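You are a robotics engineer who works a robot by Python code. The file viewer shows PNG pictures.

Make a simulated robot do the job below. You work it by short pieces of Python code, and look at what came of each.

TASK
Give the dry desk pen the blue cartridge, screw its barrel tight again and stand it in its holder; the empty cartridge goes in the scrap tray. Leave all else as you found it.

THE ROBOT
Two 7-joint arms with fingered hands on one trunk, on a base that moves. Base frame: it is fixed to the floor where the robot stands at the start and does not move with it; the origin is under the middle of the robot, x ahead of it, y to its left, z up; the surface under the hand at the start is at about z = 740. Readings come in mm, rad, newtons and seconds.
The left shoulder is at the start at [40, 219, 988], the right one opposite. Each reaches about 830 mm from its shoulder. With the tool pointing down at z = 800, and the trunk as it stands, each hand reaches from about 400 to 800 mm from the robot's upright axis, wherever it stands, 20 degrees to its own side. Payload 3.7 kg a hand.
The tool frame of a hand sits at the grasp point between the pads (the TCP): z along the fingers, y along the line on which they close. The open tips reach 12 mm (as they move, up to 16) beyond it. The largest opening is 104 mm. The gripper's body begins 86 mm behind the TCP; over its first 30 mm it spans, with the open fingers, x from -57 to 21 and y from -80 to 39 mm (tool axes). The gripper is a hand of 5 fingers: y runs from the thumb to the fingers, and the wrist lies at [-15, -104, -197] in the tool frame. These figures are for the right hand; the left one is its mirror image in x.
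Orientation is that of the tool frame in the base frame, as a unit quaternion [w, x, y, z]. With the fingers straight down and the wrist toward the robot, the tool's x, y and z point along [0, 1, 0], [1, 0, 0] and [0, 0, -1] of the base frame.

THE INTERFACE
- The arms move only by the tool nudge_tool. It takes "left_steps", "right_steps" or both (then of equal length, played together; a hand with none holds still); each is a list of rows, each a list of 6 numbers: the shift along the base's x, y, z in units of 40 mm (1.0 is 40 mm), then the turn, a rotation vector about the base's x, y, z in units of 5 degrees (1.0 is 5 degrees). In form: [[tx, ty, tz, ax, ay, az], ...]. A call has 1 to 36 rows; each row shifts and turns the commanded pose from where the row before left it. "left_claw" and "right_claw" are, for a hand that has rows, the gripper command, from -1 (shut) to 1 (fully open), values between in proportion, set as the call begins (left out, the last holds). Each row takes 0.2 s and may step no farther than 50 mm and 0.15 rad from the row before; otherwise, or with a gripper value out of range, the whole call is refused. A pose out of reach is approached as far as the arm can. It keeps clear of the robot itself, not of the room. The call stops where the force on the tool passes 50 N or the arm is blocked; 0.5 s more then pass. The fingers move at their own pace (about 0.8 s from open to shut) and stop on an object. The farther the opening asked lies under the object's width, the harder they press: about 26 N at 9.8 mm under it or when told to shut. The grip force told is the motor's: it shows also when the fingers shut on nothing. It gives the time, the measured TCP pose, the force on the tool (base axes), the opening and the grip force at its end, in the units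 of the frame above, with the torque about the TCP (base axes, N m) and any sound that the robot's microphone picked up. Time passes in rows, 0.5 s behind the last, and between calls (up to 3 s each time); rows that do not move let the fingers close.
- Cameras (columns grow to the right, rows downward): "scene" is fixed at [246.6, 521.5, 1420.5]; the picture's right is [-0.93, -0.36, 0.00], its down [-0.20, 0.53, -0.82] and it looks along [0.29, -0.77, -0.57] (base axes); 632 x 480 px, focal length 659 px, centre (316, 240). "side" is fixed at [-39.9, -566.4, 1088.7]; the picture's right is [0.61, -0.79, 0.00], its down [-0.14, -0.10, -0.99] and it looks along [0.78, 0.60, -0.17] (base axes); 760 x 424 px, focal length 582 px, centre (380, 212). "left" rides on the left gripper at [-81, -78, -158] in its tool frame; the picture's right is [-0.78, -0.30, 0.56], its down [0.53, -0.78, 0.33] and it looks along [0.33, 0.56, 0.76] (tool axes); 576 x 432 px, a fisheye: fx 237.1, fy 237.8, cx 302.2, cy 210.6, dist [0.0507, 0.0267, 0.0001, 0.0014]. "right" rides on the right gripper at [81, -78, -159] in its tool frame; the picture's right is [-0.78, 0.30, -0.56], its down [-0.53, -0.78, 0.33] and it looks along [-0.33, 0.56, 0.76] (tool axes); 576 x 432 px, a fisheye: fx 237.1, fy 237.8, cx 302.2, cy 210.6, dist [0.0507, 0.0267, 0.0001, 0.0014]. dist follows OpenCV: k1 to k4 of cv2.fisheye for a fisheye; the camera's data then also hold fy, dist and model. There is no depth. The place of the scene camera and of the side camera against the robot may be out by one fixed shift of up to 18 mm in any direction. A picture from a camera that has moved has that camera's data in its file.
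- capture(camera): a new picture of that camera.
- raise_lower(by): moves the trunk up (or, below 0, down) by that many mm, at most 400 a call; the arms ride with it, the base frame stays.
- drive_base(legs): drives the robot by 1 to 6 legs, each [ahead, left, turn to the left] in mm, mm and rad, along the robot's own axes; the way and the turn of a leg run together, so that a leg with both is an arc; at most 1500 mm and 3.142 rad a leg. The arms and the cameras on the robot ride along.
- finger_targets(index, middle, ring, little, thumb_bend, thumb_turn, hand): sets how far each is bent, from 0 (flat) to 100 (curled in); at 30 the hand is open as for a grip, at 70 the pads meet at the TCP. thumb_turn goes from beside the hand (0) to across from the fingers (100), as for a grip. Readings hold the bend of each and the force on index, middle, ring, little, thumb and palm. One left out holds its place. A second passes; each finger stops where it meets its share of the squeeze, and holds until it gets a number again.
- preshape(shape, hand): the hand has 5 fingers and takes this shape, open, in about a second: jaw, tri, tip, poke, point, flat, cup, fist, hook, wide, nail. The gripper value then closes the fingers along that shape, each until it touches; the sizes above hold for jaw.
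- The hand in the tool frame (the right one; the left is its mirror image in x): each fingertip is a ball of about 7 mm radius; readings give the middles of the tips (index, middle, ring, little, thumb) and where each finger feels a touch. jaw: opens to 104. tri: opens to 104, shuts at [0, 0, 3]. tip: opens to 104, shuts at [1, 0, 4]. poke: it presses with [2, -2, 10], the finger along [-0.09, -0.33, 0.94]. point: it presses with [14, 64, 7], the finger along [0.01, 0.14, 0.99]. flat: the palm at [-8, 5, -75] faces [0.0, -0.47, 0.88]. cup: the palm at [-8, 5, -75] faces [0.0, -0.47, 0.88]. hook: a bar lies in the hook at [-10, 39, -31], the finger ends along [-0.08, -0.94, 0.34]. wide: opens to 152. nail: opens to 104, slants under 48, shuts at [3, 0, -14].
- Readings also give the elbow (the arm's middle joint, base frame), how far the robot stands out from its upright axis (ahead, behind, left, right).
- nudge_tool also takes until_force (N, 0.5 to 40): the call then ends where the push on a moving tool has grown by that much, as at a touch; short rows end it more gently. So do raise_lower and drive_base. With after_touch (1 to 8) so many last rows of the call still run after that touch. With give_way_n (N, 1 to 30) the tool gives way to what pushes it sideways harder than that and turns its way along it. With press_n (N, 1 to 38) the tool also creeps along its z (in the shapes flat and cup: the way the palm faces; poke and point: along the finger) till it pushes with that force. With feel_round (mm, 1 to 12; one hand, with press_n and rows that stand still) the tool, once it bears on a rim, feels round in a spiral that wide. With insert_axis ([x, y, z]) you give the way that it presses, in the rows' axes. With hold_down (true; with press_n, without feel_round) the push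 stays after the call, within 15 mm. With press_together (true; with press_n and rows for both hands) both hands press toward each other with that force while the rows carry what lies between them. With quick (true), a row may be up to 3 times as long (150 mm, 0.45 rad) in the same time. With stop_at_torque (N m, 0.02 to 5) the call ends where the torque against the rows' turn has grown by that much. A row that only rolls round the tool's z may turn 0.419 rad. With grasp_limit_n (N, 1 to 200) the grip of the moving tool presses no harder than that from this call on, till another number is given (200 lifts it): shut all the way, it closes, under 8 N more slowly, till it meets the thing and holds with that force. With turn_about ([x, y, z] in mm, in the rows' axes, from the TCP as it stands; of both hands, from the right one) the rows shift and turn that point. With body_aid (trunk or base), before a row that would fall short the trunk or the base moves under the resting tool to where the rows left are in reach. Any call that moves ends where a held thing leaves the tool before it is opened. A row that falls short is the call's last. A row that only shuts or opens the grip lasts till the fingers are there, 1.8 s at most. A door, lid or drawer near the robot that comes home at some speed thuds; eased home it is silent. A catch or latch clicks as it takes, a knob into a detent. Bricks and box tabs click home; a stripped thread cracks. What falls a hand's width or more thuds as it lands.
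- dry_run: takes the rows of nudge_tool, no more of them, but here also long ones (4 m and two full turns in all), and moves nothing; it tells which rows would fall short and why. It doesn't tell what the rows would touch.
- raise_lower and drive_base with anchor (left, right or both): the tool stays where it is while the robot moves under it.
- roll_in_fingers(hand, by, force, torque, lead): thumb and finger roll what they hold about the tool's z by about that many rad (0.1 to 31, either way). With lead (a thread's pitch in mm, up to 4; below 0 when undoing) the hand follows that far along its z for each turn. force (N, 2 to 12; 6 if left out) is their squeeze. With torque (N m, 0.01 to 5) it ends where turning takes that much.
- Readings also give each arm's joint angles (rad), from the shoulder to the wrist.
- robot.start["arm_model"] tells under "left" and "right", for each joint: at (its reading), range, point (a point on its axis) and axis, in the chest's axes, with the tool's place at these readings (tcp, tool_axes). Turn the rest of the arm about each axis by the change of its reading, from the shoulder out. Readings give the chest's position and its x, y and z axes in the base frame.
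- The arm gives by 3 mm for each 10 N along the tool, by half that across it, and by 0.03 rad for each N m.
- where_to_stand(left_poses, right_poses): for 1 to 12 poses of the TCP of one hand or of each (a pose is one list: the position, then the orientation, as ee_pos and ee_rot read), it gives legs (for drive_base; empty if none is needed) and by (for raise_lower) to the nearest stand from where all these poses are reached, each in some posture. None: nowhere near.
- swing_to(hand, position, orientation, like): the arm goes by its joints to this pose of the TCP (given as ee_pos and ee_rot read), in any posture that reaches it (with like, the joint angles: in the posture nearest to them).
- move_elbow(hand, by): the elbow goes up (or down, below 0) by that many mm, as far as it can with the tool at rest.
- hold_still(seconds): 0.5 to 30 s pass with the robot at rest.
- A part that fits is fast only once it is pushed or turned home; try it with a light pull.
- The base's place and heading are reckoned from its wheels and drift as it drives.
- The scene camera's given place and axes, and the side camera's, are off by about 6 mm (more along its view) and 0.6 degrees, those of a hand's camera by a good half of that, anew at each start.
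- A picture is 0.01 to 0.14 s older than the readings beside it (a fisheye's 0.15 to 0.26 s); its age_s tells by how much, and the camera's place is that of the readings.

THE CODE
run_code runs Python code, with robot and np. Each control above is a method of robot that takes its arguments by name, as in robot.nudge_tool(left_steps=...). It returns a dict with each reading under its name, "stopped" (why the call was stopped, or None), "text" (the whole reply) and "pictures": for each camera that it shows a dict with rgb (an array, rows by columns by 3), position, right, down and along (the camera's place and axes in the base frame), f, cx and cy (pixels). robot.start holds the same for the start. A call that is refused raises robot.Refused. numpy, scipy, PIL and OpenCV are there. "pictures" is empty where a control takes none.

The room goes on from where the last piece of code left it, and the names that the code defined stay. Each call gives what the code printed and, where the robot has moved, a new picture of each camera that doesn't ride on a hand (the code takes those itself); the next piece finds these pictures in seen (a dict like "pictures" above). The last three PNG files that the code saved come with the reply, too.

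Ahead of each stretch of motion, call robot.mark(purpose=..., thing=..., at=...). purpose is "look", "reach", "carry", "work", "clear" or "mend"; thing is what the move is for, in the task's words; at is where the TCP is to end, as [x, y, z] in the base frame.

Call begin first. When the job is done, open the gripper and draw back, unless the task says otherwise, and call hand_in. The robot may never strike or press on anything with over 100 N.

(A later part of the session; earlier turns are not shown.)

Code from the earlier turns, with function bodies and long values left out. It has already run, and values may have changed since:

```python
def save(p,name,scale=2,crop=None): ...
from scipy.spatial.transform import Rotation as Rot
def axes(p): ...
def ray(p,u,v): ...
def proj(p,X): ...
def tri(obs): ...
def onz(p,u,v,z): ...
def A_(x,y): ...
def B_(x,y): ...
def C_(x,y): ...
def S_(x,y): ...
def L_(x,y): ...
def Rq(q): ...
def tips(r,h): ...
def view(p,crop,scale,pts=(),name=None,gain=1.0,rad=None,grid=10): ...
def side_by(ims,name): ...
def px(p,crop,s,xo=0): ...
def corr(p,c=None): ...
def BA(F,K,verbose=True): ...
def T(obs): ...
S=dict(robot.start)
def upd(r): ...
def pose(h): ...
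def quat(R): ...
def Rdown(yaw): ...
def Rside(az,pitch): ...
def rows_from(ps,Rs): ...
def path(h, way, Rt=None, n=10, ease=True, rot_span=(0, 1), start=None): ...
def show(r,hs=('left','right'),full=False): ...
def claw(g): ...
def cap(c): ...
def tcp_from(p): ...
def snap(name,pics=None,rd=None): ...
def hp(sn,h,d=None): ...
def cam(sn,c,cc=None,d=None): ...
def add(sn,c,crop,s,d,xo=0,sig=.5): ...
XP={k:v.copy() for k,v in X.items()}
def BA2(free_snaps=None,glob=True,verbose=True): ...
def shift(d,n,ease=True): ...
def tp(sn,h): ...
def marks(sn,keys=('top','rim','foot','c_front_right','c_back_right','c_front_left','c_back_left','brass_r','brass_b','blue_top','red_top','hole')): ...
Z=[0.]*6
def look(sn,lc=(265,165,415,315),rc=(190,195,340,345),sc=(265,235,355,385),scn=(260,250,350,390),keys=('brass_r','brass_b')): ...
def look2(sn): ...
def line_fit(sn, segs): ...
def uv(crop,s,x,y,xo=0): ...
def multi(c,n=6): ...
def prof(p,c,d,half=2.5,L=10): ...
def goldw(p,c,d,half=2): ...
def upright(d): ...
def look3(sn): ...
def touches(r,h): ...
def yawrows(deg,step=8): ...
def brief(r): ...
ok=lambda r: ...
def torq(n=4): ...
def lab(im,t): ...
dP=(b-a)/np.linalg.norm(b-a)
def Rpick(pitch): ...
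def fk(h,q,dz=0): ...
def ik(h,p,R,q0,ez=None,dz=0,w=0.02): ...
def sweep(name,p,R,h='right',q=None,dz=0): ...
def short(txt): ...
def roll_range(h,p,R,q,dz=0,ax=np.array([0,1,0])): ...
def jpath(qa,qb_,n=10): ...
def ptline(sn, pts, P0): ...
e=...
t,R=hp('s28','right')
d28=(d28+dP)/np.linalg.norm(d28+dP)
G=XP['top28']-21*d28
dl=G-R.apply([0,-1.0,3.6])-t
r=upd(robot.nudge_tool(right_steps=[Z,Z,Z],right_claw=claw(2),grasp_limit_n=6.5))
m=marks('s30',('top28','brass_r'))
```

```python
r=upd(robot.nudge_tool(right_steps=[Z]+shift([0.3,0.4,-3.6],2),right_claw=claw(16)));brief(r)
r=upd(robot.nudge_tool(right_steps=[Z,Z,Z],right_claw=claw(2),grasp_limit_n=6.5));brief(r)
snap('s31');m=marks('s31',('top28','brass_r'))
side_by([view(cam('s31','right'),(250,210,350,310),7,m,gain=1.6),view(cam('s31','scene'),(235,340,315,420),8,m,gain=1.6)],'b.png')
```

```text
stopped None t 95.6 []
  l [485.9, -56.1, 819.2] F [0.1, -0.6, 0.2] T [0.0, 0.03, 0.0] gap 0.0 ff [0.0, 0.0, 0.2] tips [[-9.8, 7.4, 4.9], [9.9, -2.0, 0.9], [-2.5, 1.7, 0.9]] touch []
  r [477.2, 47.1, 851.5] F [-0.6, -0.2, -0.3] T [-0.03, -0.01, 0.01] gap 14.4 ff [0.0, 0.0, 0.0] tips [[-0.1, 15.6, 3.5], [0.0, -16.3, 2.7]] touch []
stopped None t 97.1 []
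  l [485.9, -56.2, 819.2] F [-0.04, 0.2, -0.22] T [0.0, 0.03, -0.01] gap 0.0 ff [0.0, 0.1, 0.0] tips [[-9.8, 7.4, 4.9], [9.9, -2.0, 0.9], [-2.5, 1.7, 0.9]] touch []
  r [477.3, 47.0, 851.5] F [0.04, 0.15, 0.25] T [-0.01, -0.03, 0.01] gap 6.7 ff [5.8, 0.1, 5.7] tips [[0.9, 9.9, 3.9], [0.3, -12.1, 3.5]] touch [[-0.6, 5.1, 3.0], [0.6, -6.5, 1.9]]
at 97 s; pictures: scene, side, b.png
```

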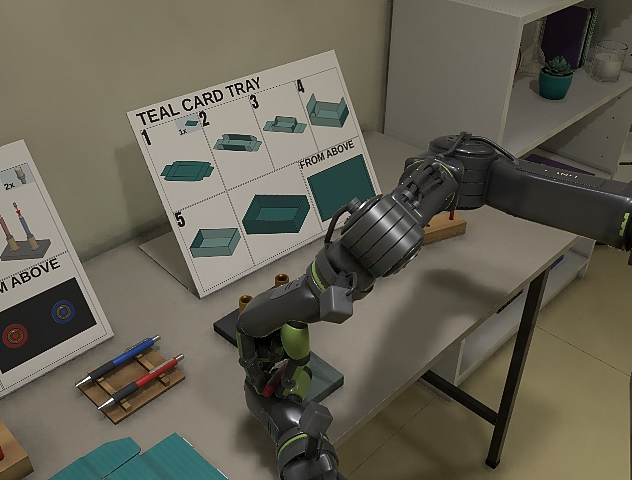

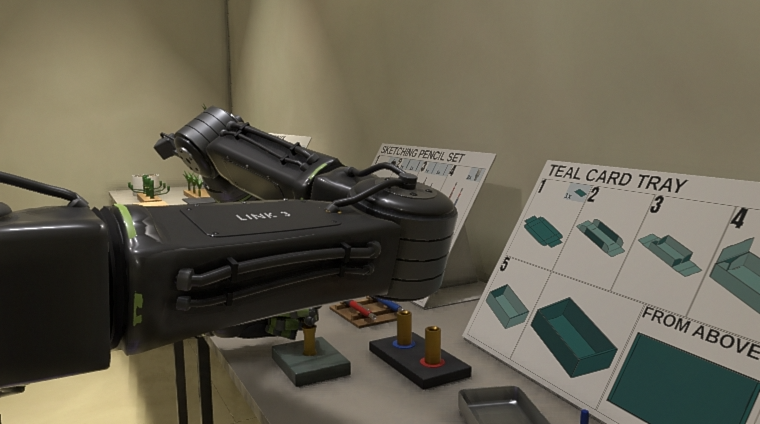

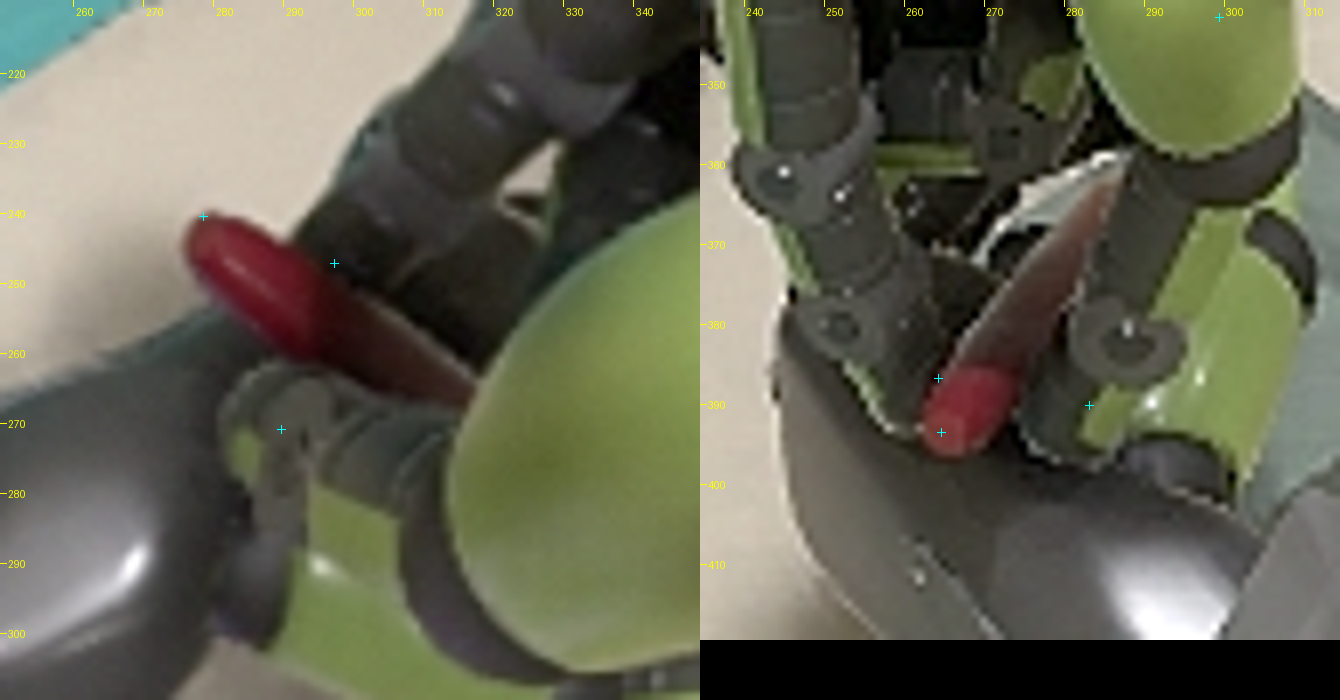

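```python
snap('s32')
print(S['text'])
m=marks('s32',())
side_by([view(cam('s32','scene'),(0,0,632,480),1.6,m,grid=50,gain=1.2),view(cam('s32','side'),(150,0,560,424),1.8,m,grid=50,gain=1.2)],'a.png')
side_by([view(cam('s32','left'),(200,100,450,350),4,m,gain=1.6,grid=20),view(cam('s32','right'),(150,100,400,350),4,m,gain=1.6,grid=20)],'b.png')
side_by([view(cam('s32','side'),(200,200,380,380),5,m,gain=1.6,grid=20),view(cam('s32','scene'),(230,240,410,420),5,m,gain=1.6,grid=20)],'c.png')
```

```text
time_s: 97.1
left_ee_pos: [485.9, -56.2, 819.2]
left_ee_rot: [0.502, 0.499, 0.498, -0.5]
left_contact_force: [0.0, -0.7, 0.1]
left_mean force: [-0.04, 0.2, -0.22]
left_torque: [0.0, 0.03, -0.01]
left_finger_gap: 0.0
left_finger_force: 9.0
left_shape: tri
left_bend: [68.0, 73.0, 100.0, 100.0, 70.0, 100.0]
left_finger forces: [0.0, 0.1, 0.1, 0.0, 0.0, 0.0]
left_fingertips: [[-9.8, 7.4, 4.9], [9.9, -2.0, 0.9], [25.3, -4.6, -65.4], [37.0, -5.7, -70.5], [-2.5, 1.7, 0.9]]
left_joint angles: [0.438, 0.429, -0.717, 1.873, 0.965, -0.332, 1.257]
left_elbow: [177.8, 339.5, 729.3]
right_ee_pos: [477.3, 47.0, 851.5]
right_ee_rot: [-0.067, 0.675, 0.732, 0.057]
right_contact_force: [-0.3, 0.0, -0.4]
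right_mean force: [0.04, 0.15, 0.25]
right_torque: [-0.01, -0.03, 0.01]
right_finger_gap: 6.7
right_finger_force: 6.3
right_shape: tip
right_bend: [67.0, 98.0, 100.0, 100.0, 67.0, 100.0]
right_finger forces: [5.8, 0.1, 0.0, 0.0, 5.7, 0.0]
right_fingertips: [[0.9, 9.9, 3.9], [-8.9, -4.1, -54.7], [-25.3, -6.7, -61.8], [-36.5, -7.4, -68.5], [0.3, -12.1, 3.5]]
right_touch: [[-0.6, 5.1, 3.0], -, -, -, [0.6, -6.5, 1.9]]
right_joint angles: [1.513, 0.297, -1.318, 1.841, 0.962, -1.559, 1.445]
right_elbow: [348.4, -295.2, 974.6]
right joints allow a turn about the tool's z of: [2.269, -2.967]
trunk travel left (down, up): [-224.0, 248.0]
robot x, y, heading: [-1.2, 0.9, -0.001]
stands out: [528.0, 428.0, 414.0, 354.0]
chest position: [1.8, 0.4, 986.9]
chest axes: [[1.0, 0.0, -0.0015], [0.0, 1.0, -0.0004], [0.0015, 0.0004, 1.0]]
at 97 s; pictures: a.png, b.png, c.png
```

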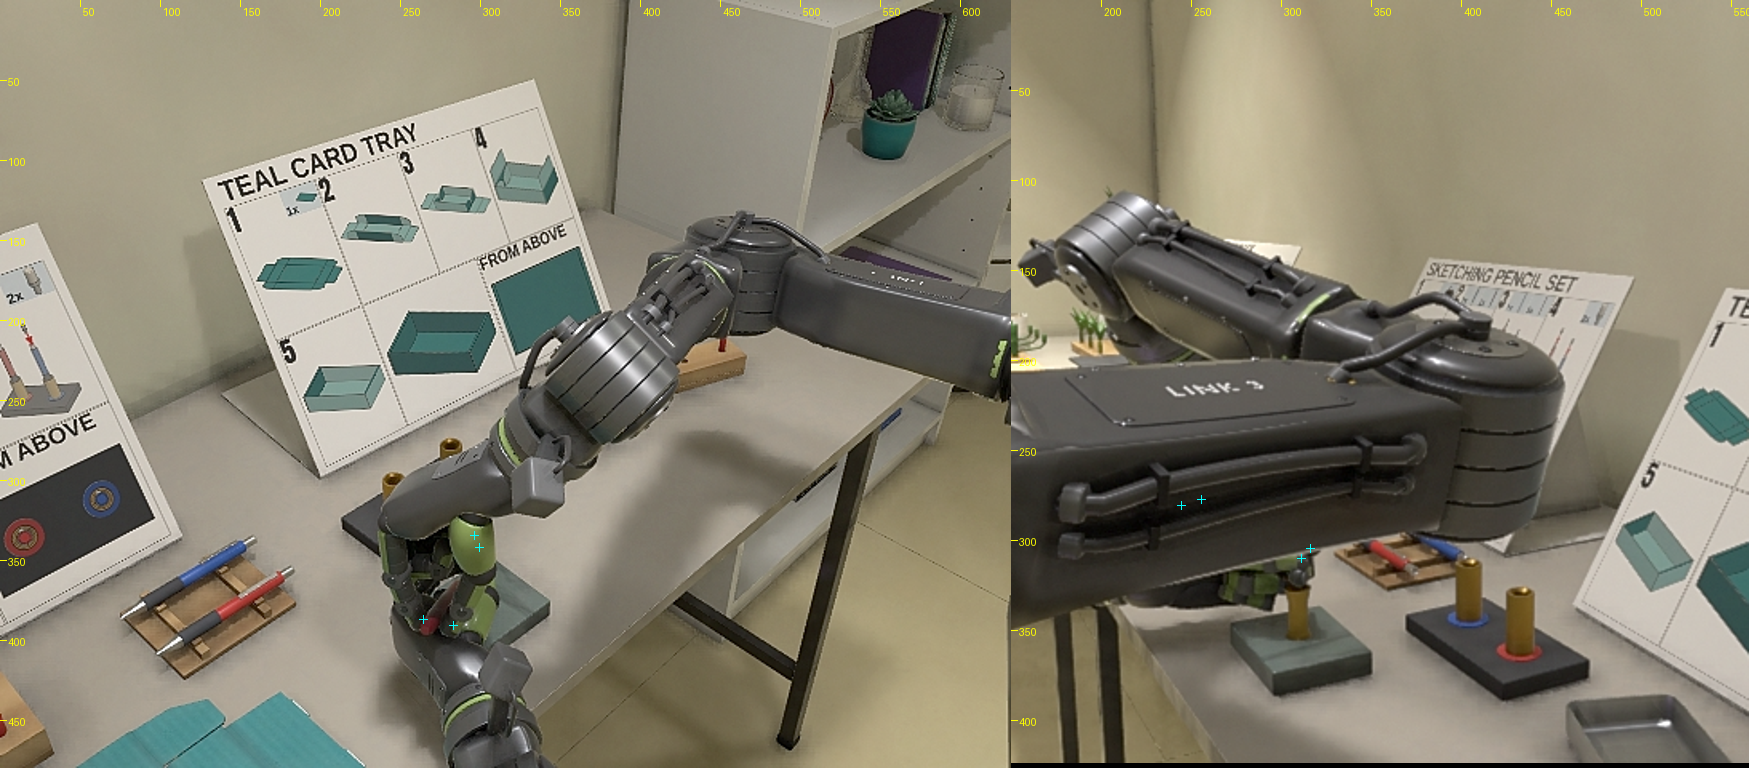

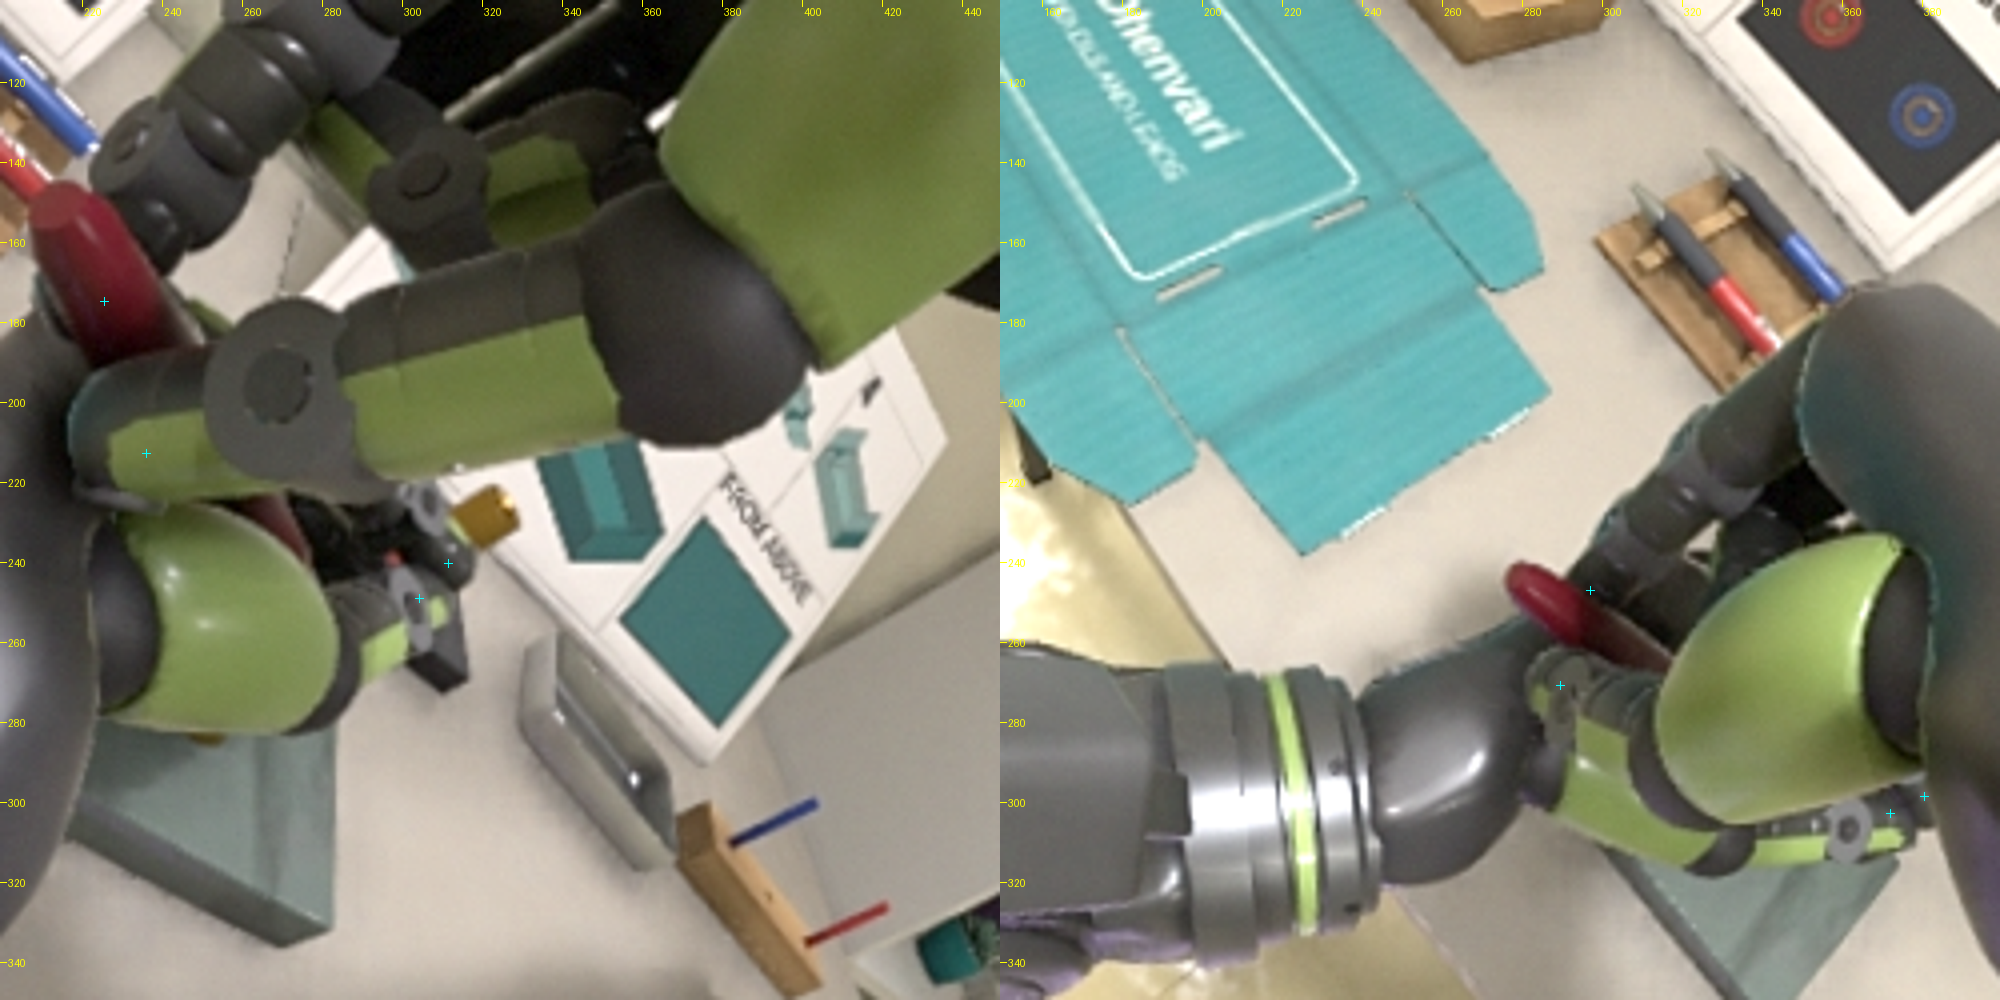

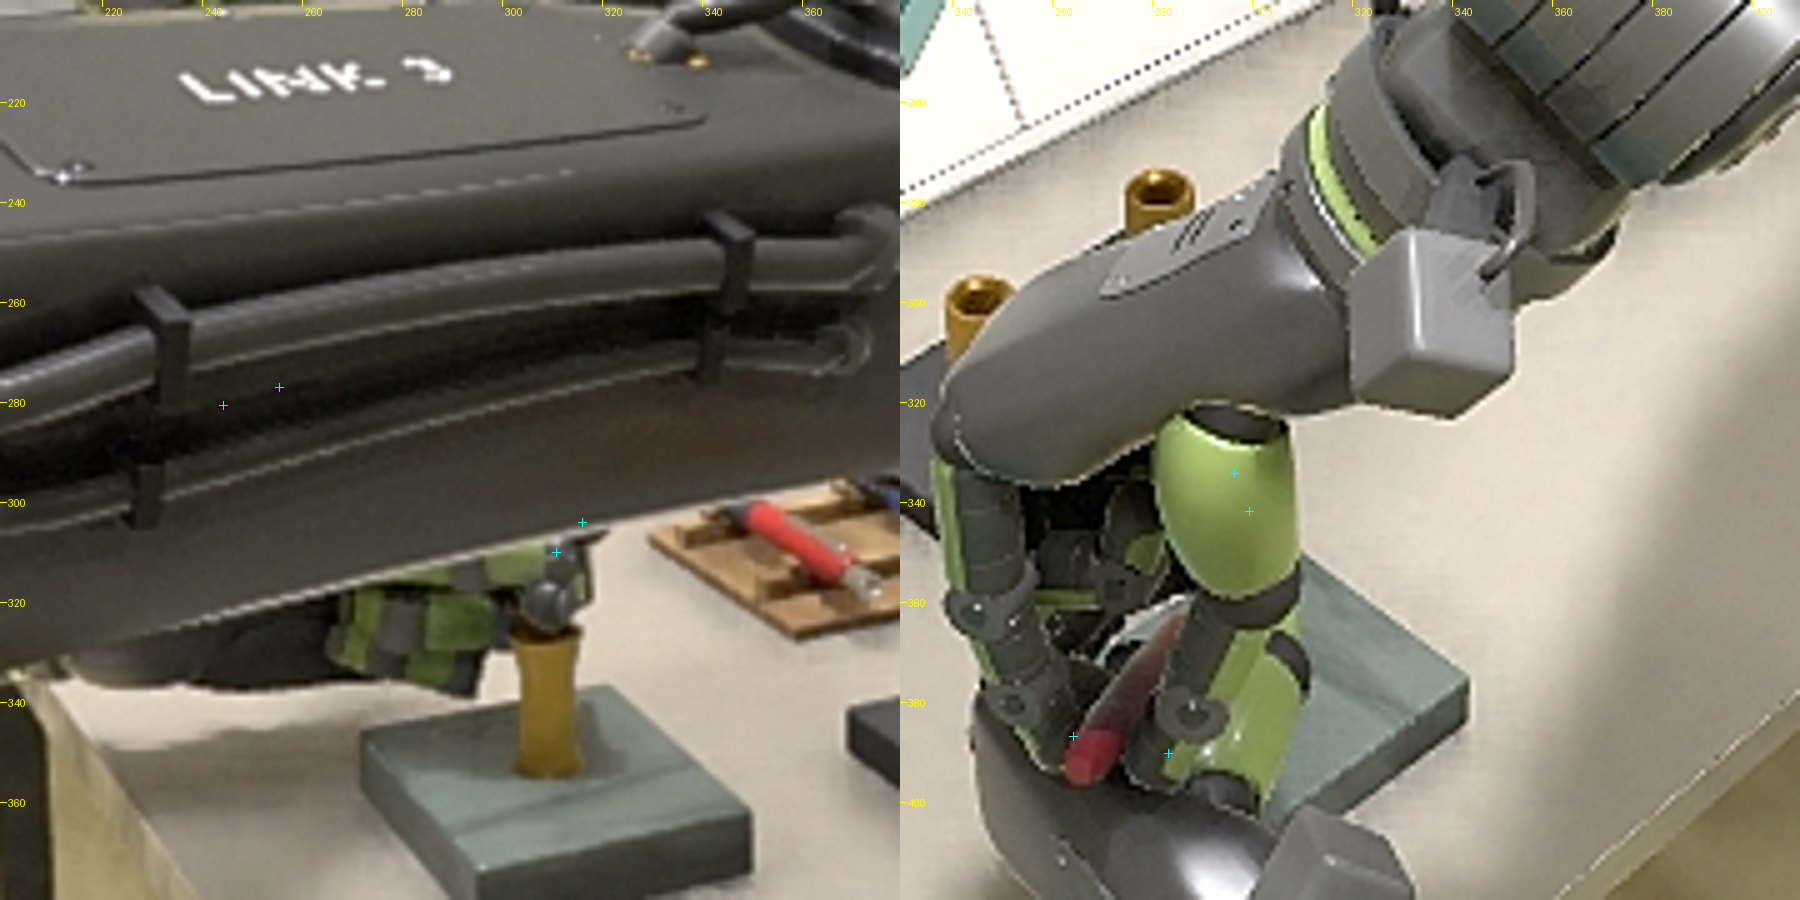

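```python
p,R=pose('right')
robot.mark(purpose='mend',thing='desk pen',at=[477,52,885])
rows=[Z,Z,Z]+shift([0,6,34],6)
r=upd(robot.nudge_tool(left_steps=[Z]*len(rows),right_steps=rows,left_claw=claw(40),right_claw=claw(2)));brief(r)
snap('s33');m=marks('s33',())
side_by([view(cam('s33','left'),(200,80,450,330),4,m,gain=1.6,grid=20),view(cam('s33','right'),(180,150,430,400),4,m,gain=1.6,grid=20)],'b.png')
side_by([view(cam('s33','side'),(200,200,380,380),5,m,gain=1.6,grid=20),view(cam('s33','scene'),(230,240,410,420),5,m,gain=1.6,grid=20)],'c.png')
```

```text
stopped None t 100.2 []
  l [485.9, -56.2, 819.1] F [-0.2, 0.5, -1.1] T [0.02, -0.05, 0.0] gap 38.3 ff [0.0, 0.1, 0.0] tips [[-9.7, 27.3, 3.8], [9.4, 27.6, 3.6], [0.1, -27.7, 3.3]] touch []
  r [478.0, 54.0, 887.3] F [0.6, -0.4, 0.2] T [0.0, 0.0, 0.02] gap 6.8 ff [6.2, 0.0, 5.8] tips [[0.9, 9.9, 3.9], [0.3, -12.1, 3.5]] touch [[0.5, 4.9, 3.0], [-0.7, -5.6, 2.2]]
at 100 s; pictures: scene, side, b.png, c.png
```

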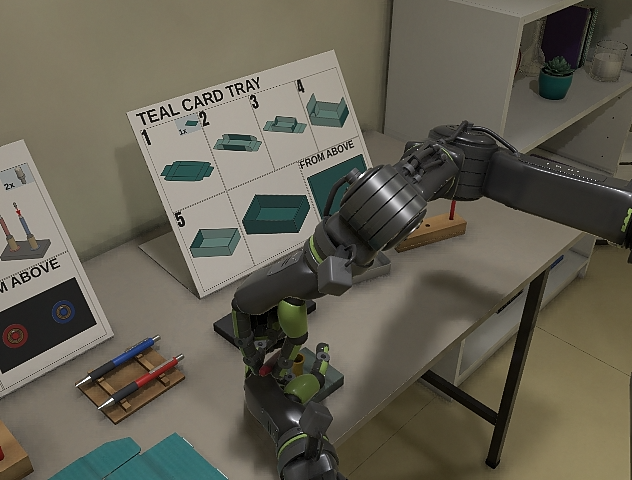

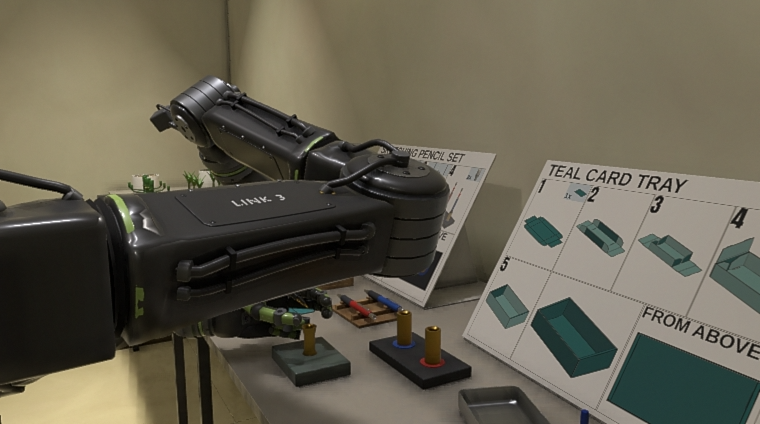

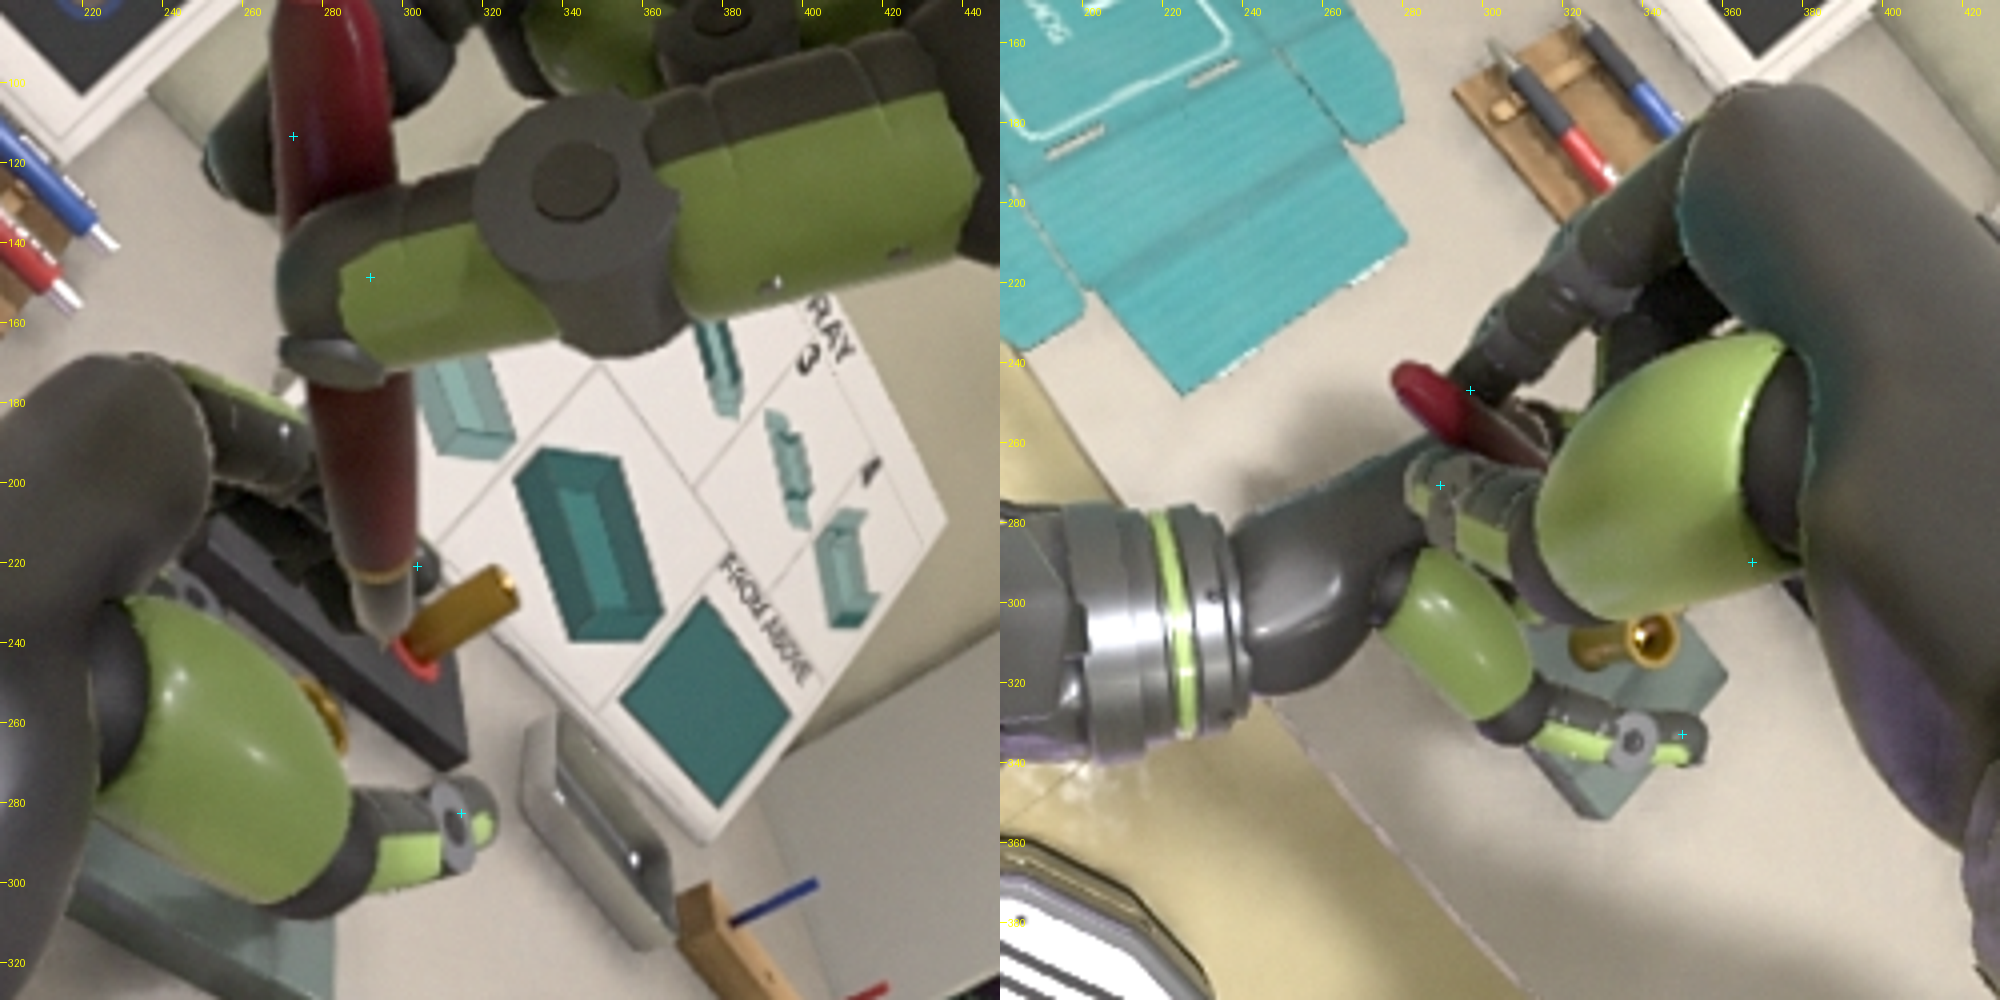

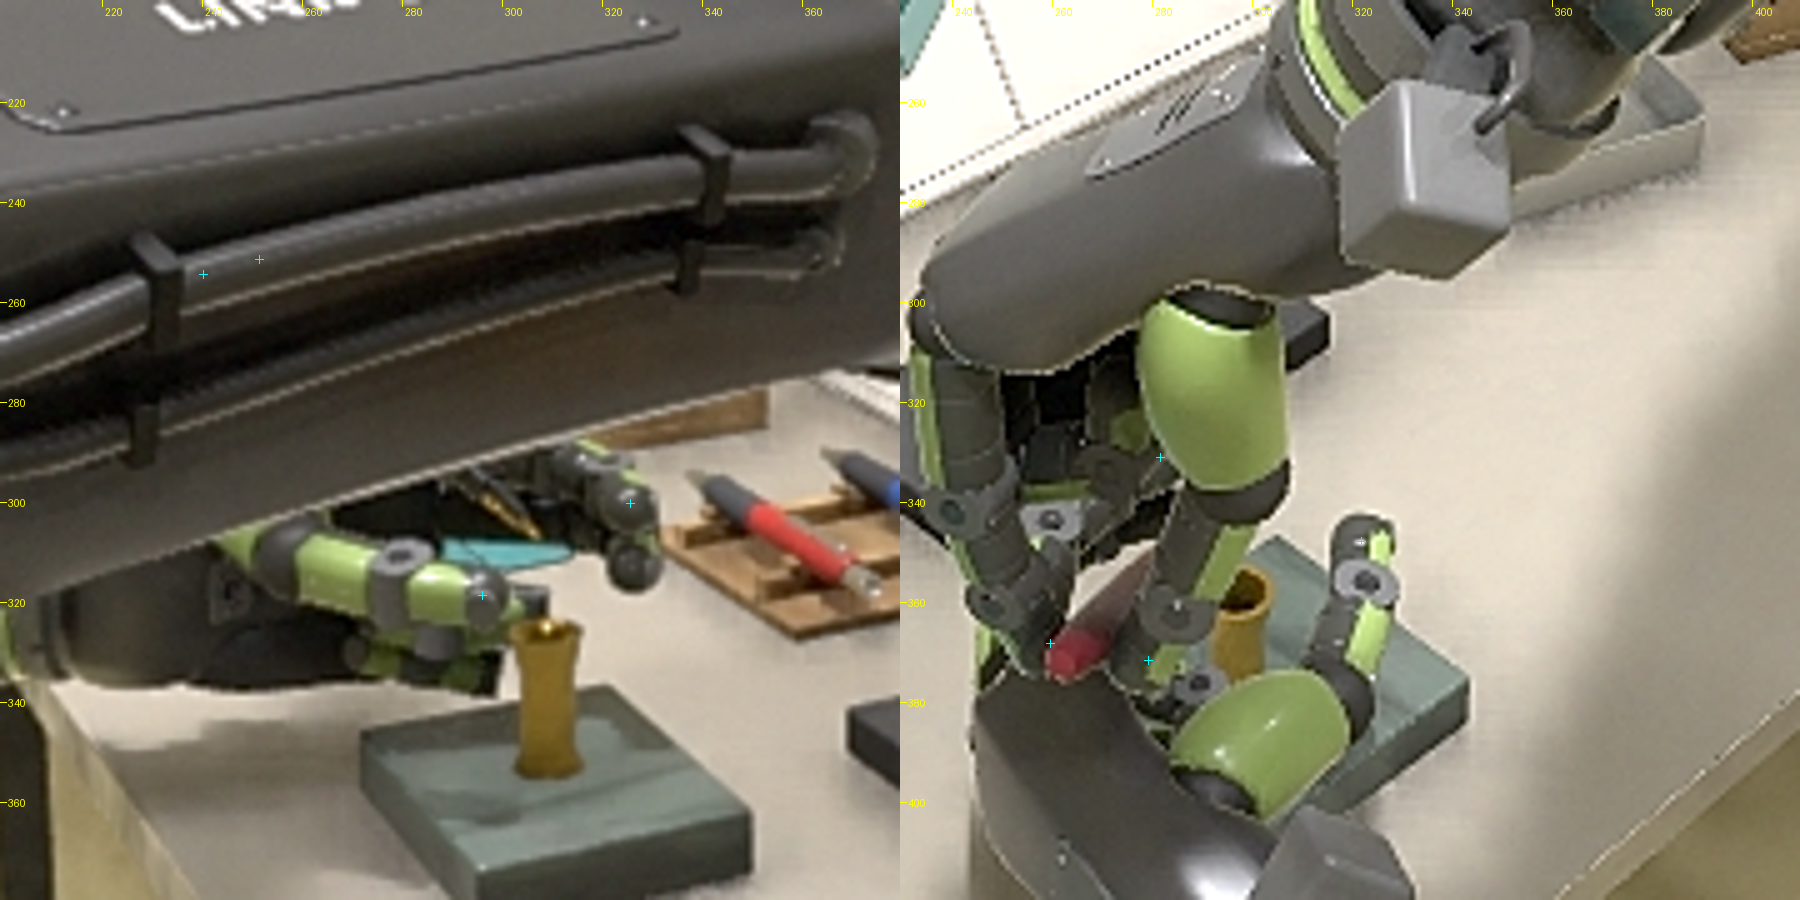

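```python
nib=tri([(cam('s33','side'),306.1,306.5),(cam('s33','left'),295.75,242)]) if False else None
```

```text
at 100 s; pictures: none, as the robot has not moved
```

```python
nib,e=tri([(cam('s33','side'),306.1,306.5),(cam('s33','left'),295.75,242)]);print(nib,e)
pc=tp('s33','right')[[0,4]].mean(0);d=pc-nib;print(pc,np.linalg.norm(d),d/np.linalg.norm(d),dP)
p,R=pose('right');print(R.inv().apply(-d/np.linalg.norm(d)),np.degrees(np.arccos(R.inv().apply(-d/np.linalg.norm(d))[2])))
print(tp('s33','left'))
```

```text
[491.1 -44.9 822.6] [0.3, 0.3]
[476.77799871  55.14310625 883.77012451] 118.13351328394972 [-0.12123572  0.84686473  0.51780501] [-0.07312833  0.9011889   0.42721284]
[-0.93136878  0.05543406  0.35983226] 68.91010513485732
[[ 5.13174498e+02 -5.99239229e+01  8.28900722e+02]
 [ 5.13531674e+02 -5.98191414e+01  8.09800946e+02]
 [ 4.79321929e+02 -3.36406179e-01  7.93000424e+02]
 [ 4.78548221e+02  6.10819242e+00  7.82065685e+02]
 [ 4.58203716e+02 -5.95283787e+01  8.18933443e+02]]
at 100 s; pictures: none, as the robot has not moved
```

```python
p,R=pose('right');dd=d/np.linalg.norm(d)
U=upright(dd)
nt=R.inv().apply(nib-p)
n=14;t=np.linspace(0,1,n+1);t=0.4*t+0.6*(3*t**2-2*t**3)
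goal=np.array([489,-51,814.])
Rs=[Rot.from_rotvec(U.as_rotvec()*x)*R for x in t]
ns=[nib+(goal-nib)*x+np.array([0,0,8])*np.sin(np.pi*x) for x in t]
ps=np.array([a-b.apply(nt) for a,b in zip(ns,Rs)])
rr=rows_from(ps,Rs)
lr=path('left',[[480,0,828],[470,45,845]],None,n)
print(ps[-1],Rs[-1].as_matrix().round(2))
print(robot.dry_run(left_steps=lr,right_steps=rr)['text'][:600])
```

```text
[490.56079051 -54.50964186 932.84509391] [[ 0.01  0.99 -0.13]
 [ 0.36  0.12  0.92]
 [ 0.93 -0.06 -0.36]]
every row is in reach
left fingertips at the last pose, as now bent (base frame): [[497.0, 41.0, 854.0], [497.0, 41.0, 836.0], [463.0, 101.0, 819.0], [462.0, 107.0, 807.0], [442.0, 42.0, 844.0]]
right fingertips at the last pose, as now bent (base frame): [[501.0, -50.0, 930.0], [496.0, -112.0, 945.0], [495.0, -125.0, 932.0], [494.0, -135.0, 923.0], [479.0, -54.0, 931.0]]
at 100 s; pictures: scene, side
```

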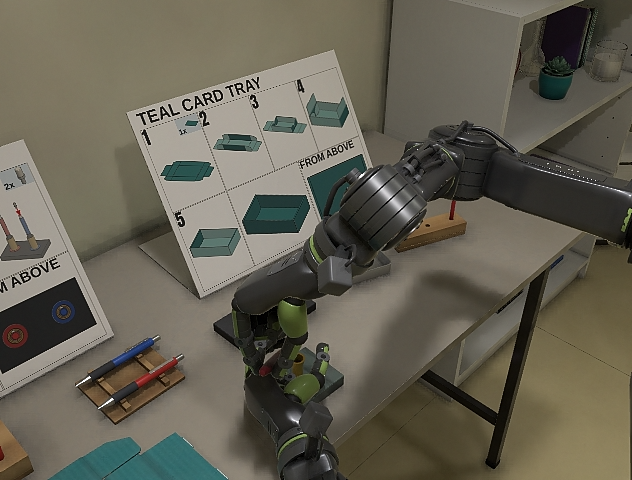

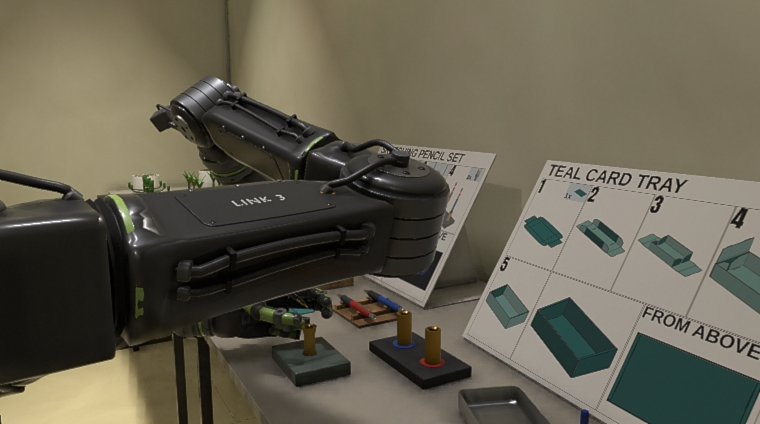

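```python
robot.mark(purpose='mend',thing='desk pen',at=[491,-54,933])
r=upd(robot.nudge_tool(left_steps=lr,right_steps=rr));brief(r)
print(S['right_joint angles'],S['right_elbow'])
snap('s34');m=marks('s34',('brass_r','brass_b'))+[np.array([489,-51,798.3])]
side_by([view(cam('s34','left'),(260,130,460,330),5,m,gain=1.6,grid=20),view(cam('s34','right'),(220,200,420,400),5,m,gain=1.6,grid=20)],'b.png')
side_by([view(cam('s34','side'),(240,200,380,380),5,m,gain=1.6,grid=20),view(cam('s34','scene'),(230,240,410,420),5,m,gain=1.6,grid=20)],'c.png')
```

```text
stopped None t 104.2 []
  l [469.4, 45.6, 844.6] F [-0.6, -0.1, 0.7] T [-0.04, 0.0, -0.01] gap 38.3 ff [0.1, 0.0, 0.1] tips [[-9.7, 27.3, 3.8], [9.4, 27.6, 3.6], [0.1, -27.7, 3.3]] touch []
  r [492.2, -53.2, 931.7] F [-0.7, -0.1, 0.2] T [0.02, 0.01, 0.01] gap 7.1 ff [6.2, 0.0, 5.9] tips [[0.9, 9.9, 3.9], [1.4, -11.9, 2.8]] touch [[0.4, 5.2, 3.1], [-0.4, -6.2, 2.6]]
[0.946, 0.829, -0.716, 1.957, 1.475, -0.812, 1.211] [229.6, -444.1, 866.9]
at 104 s; pictures: scene, side, b.png, c.png
```

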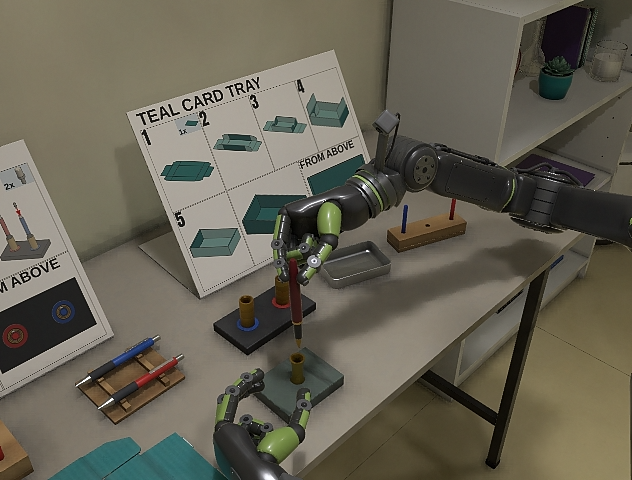

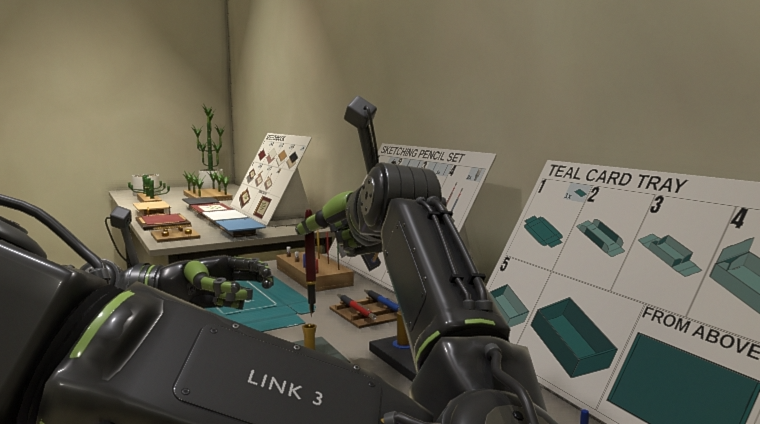

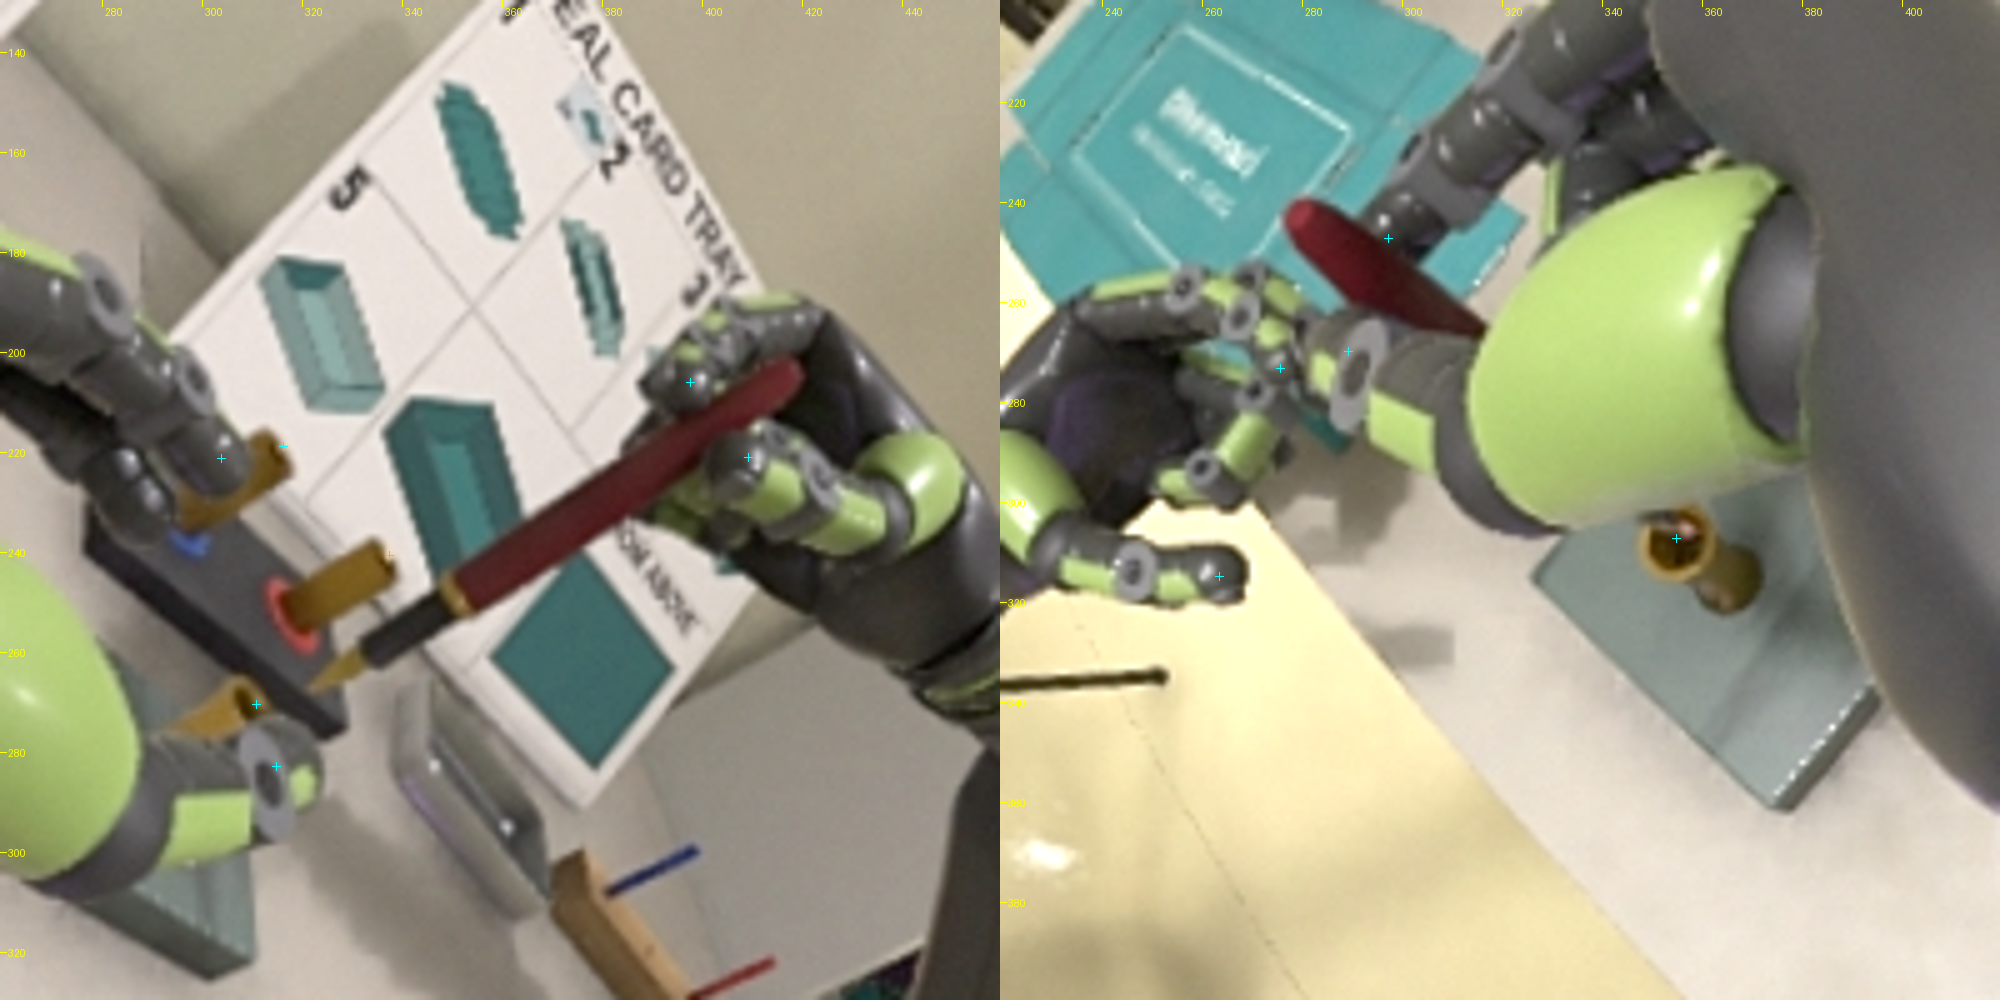

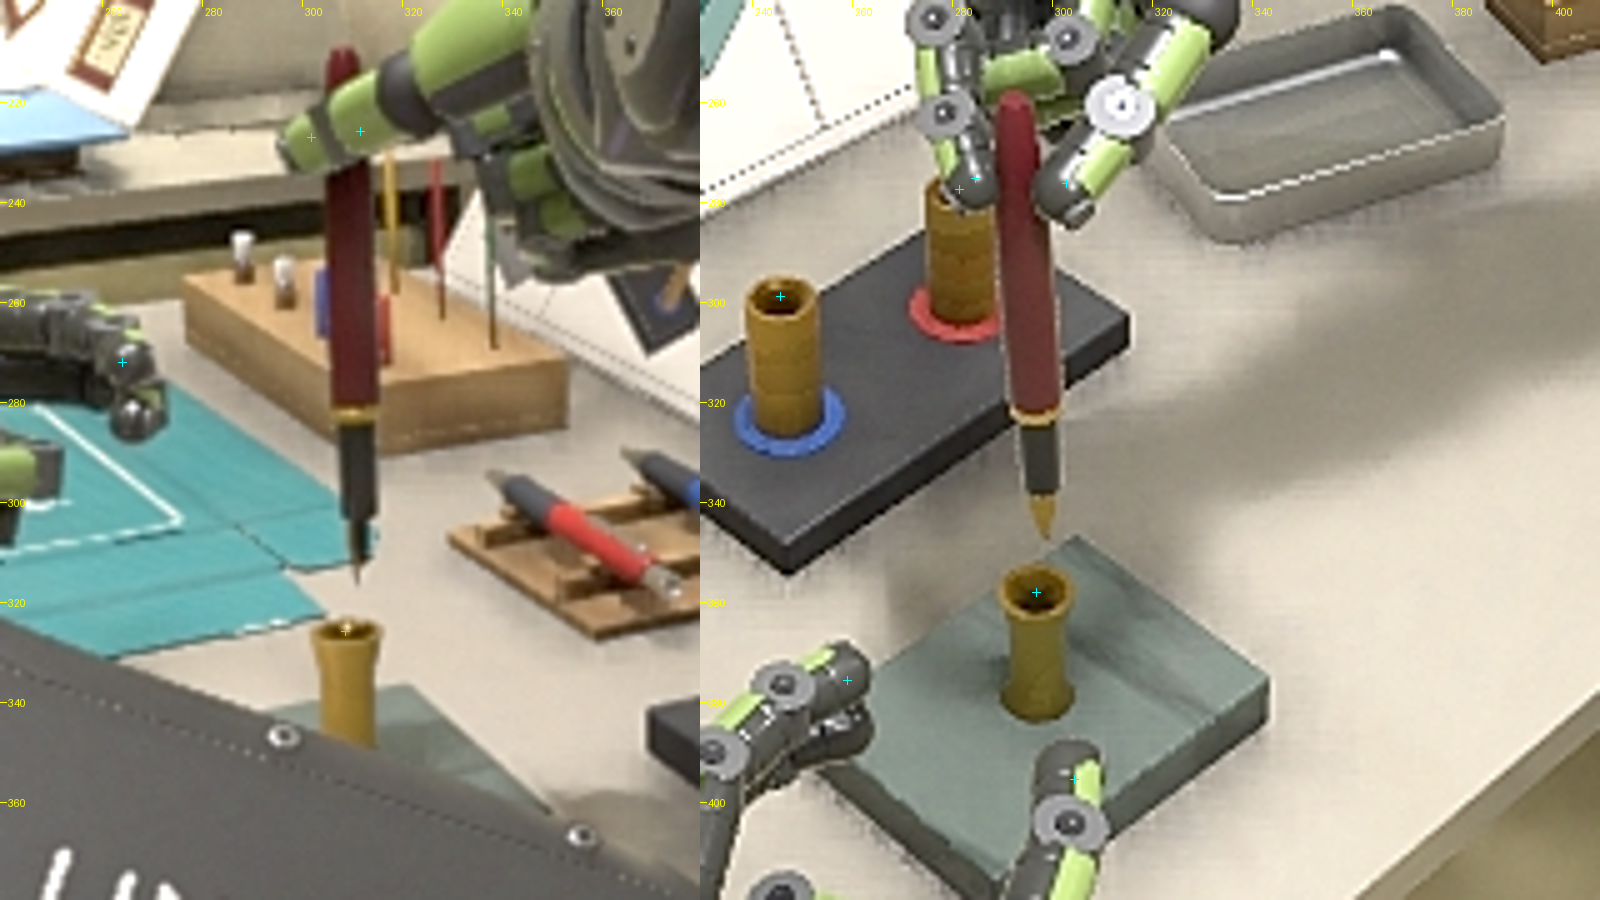

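```python
sn='s34'
def P2(sn,s=None,c=None,l=None,r=None):
    o=[]
    for cn,x in(('side',s),('scene',c),('left',l),('right',r)):
        if x is not None:o.append((cam(sn,cn),*x))
    return tri(o)
def un(crop,sc,x,y,xo=0): return (crop[0]+(x-xo)/sc-.5,crop[1]+y/sc-.5)
cs,cc_=(240,200),(230,240)
for nm,a,b in[('nib',(357,586),(1047,540)),('secend',(358,518),(1042,490)),('ring',(355,412),(1035,408)),('top',(343,48),(1016,100)),('mouth',(347,630),(1037,589))]:
    print(nm,P2(sn,un(cs,5,*a),un(cc_,5,*b,xo=700)))
print(tp(sn,'right')[[0,4]])
```

```text
nib (array([488.1, -56.4, 812.1]), [0.1, 0.1])
secend (array([489.2, -55.8, 830. ]), [0.4, 0.4])
ring (array([490.3, -54.5, 858.2]), [0.5, 0.5])
top (array([492.3, -51.2, 953.9]), [0.2, 0.2])
mouth (array([489. , -51.6, 798.8]), [0.1, 0.1])
[[501.52858366 -48.12857646 930.56501534]
 [480.05170767 -51.47546857 932.62465385]]
at 104 s; pictures: none, as the robot has not moved
```

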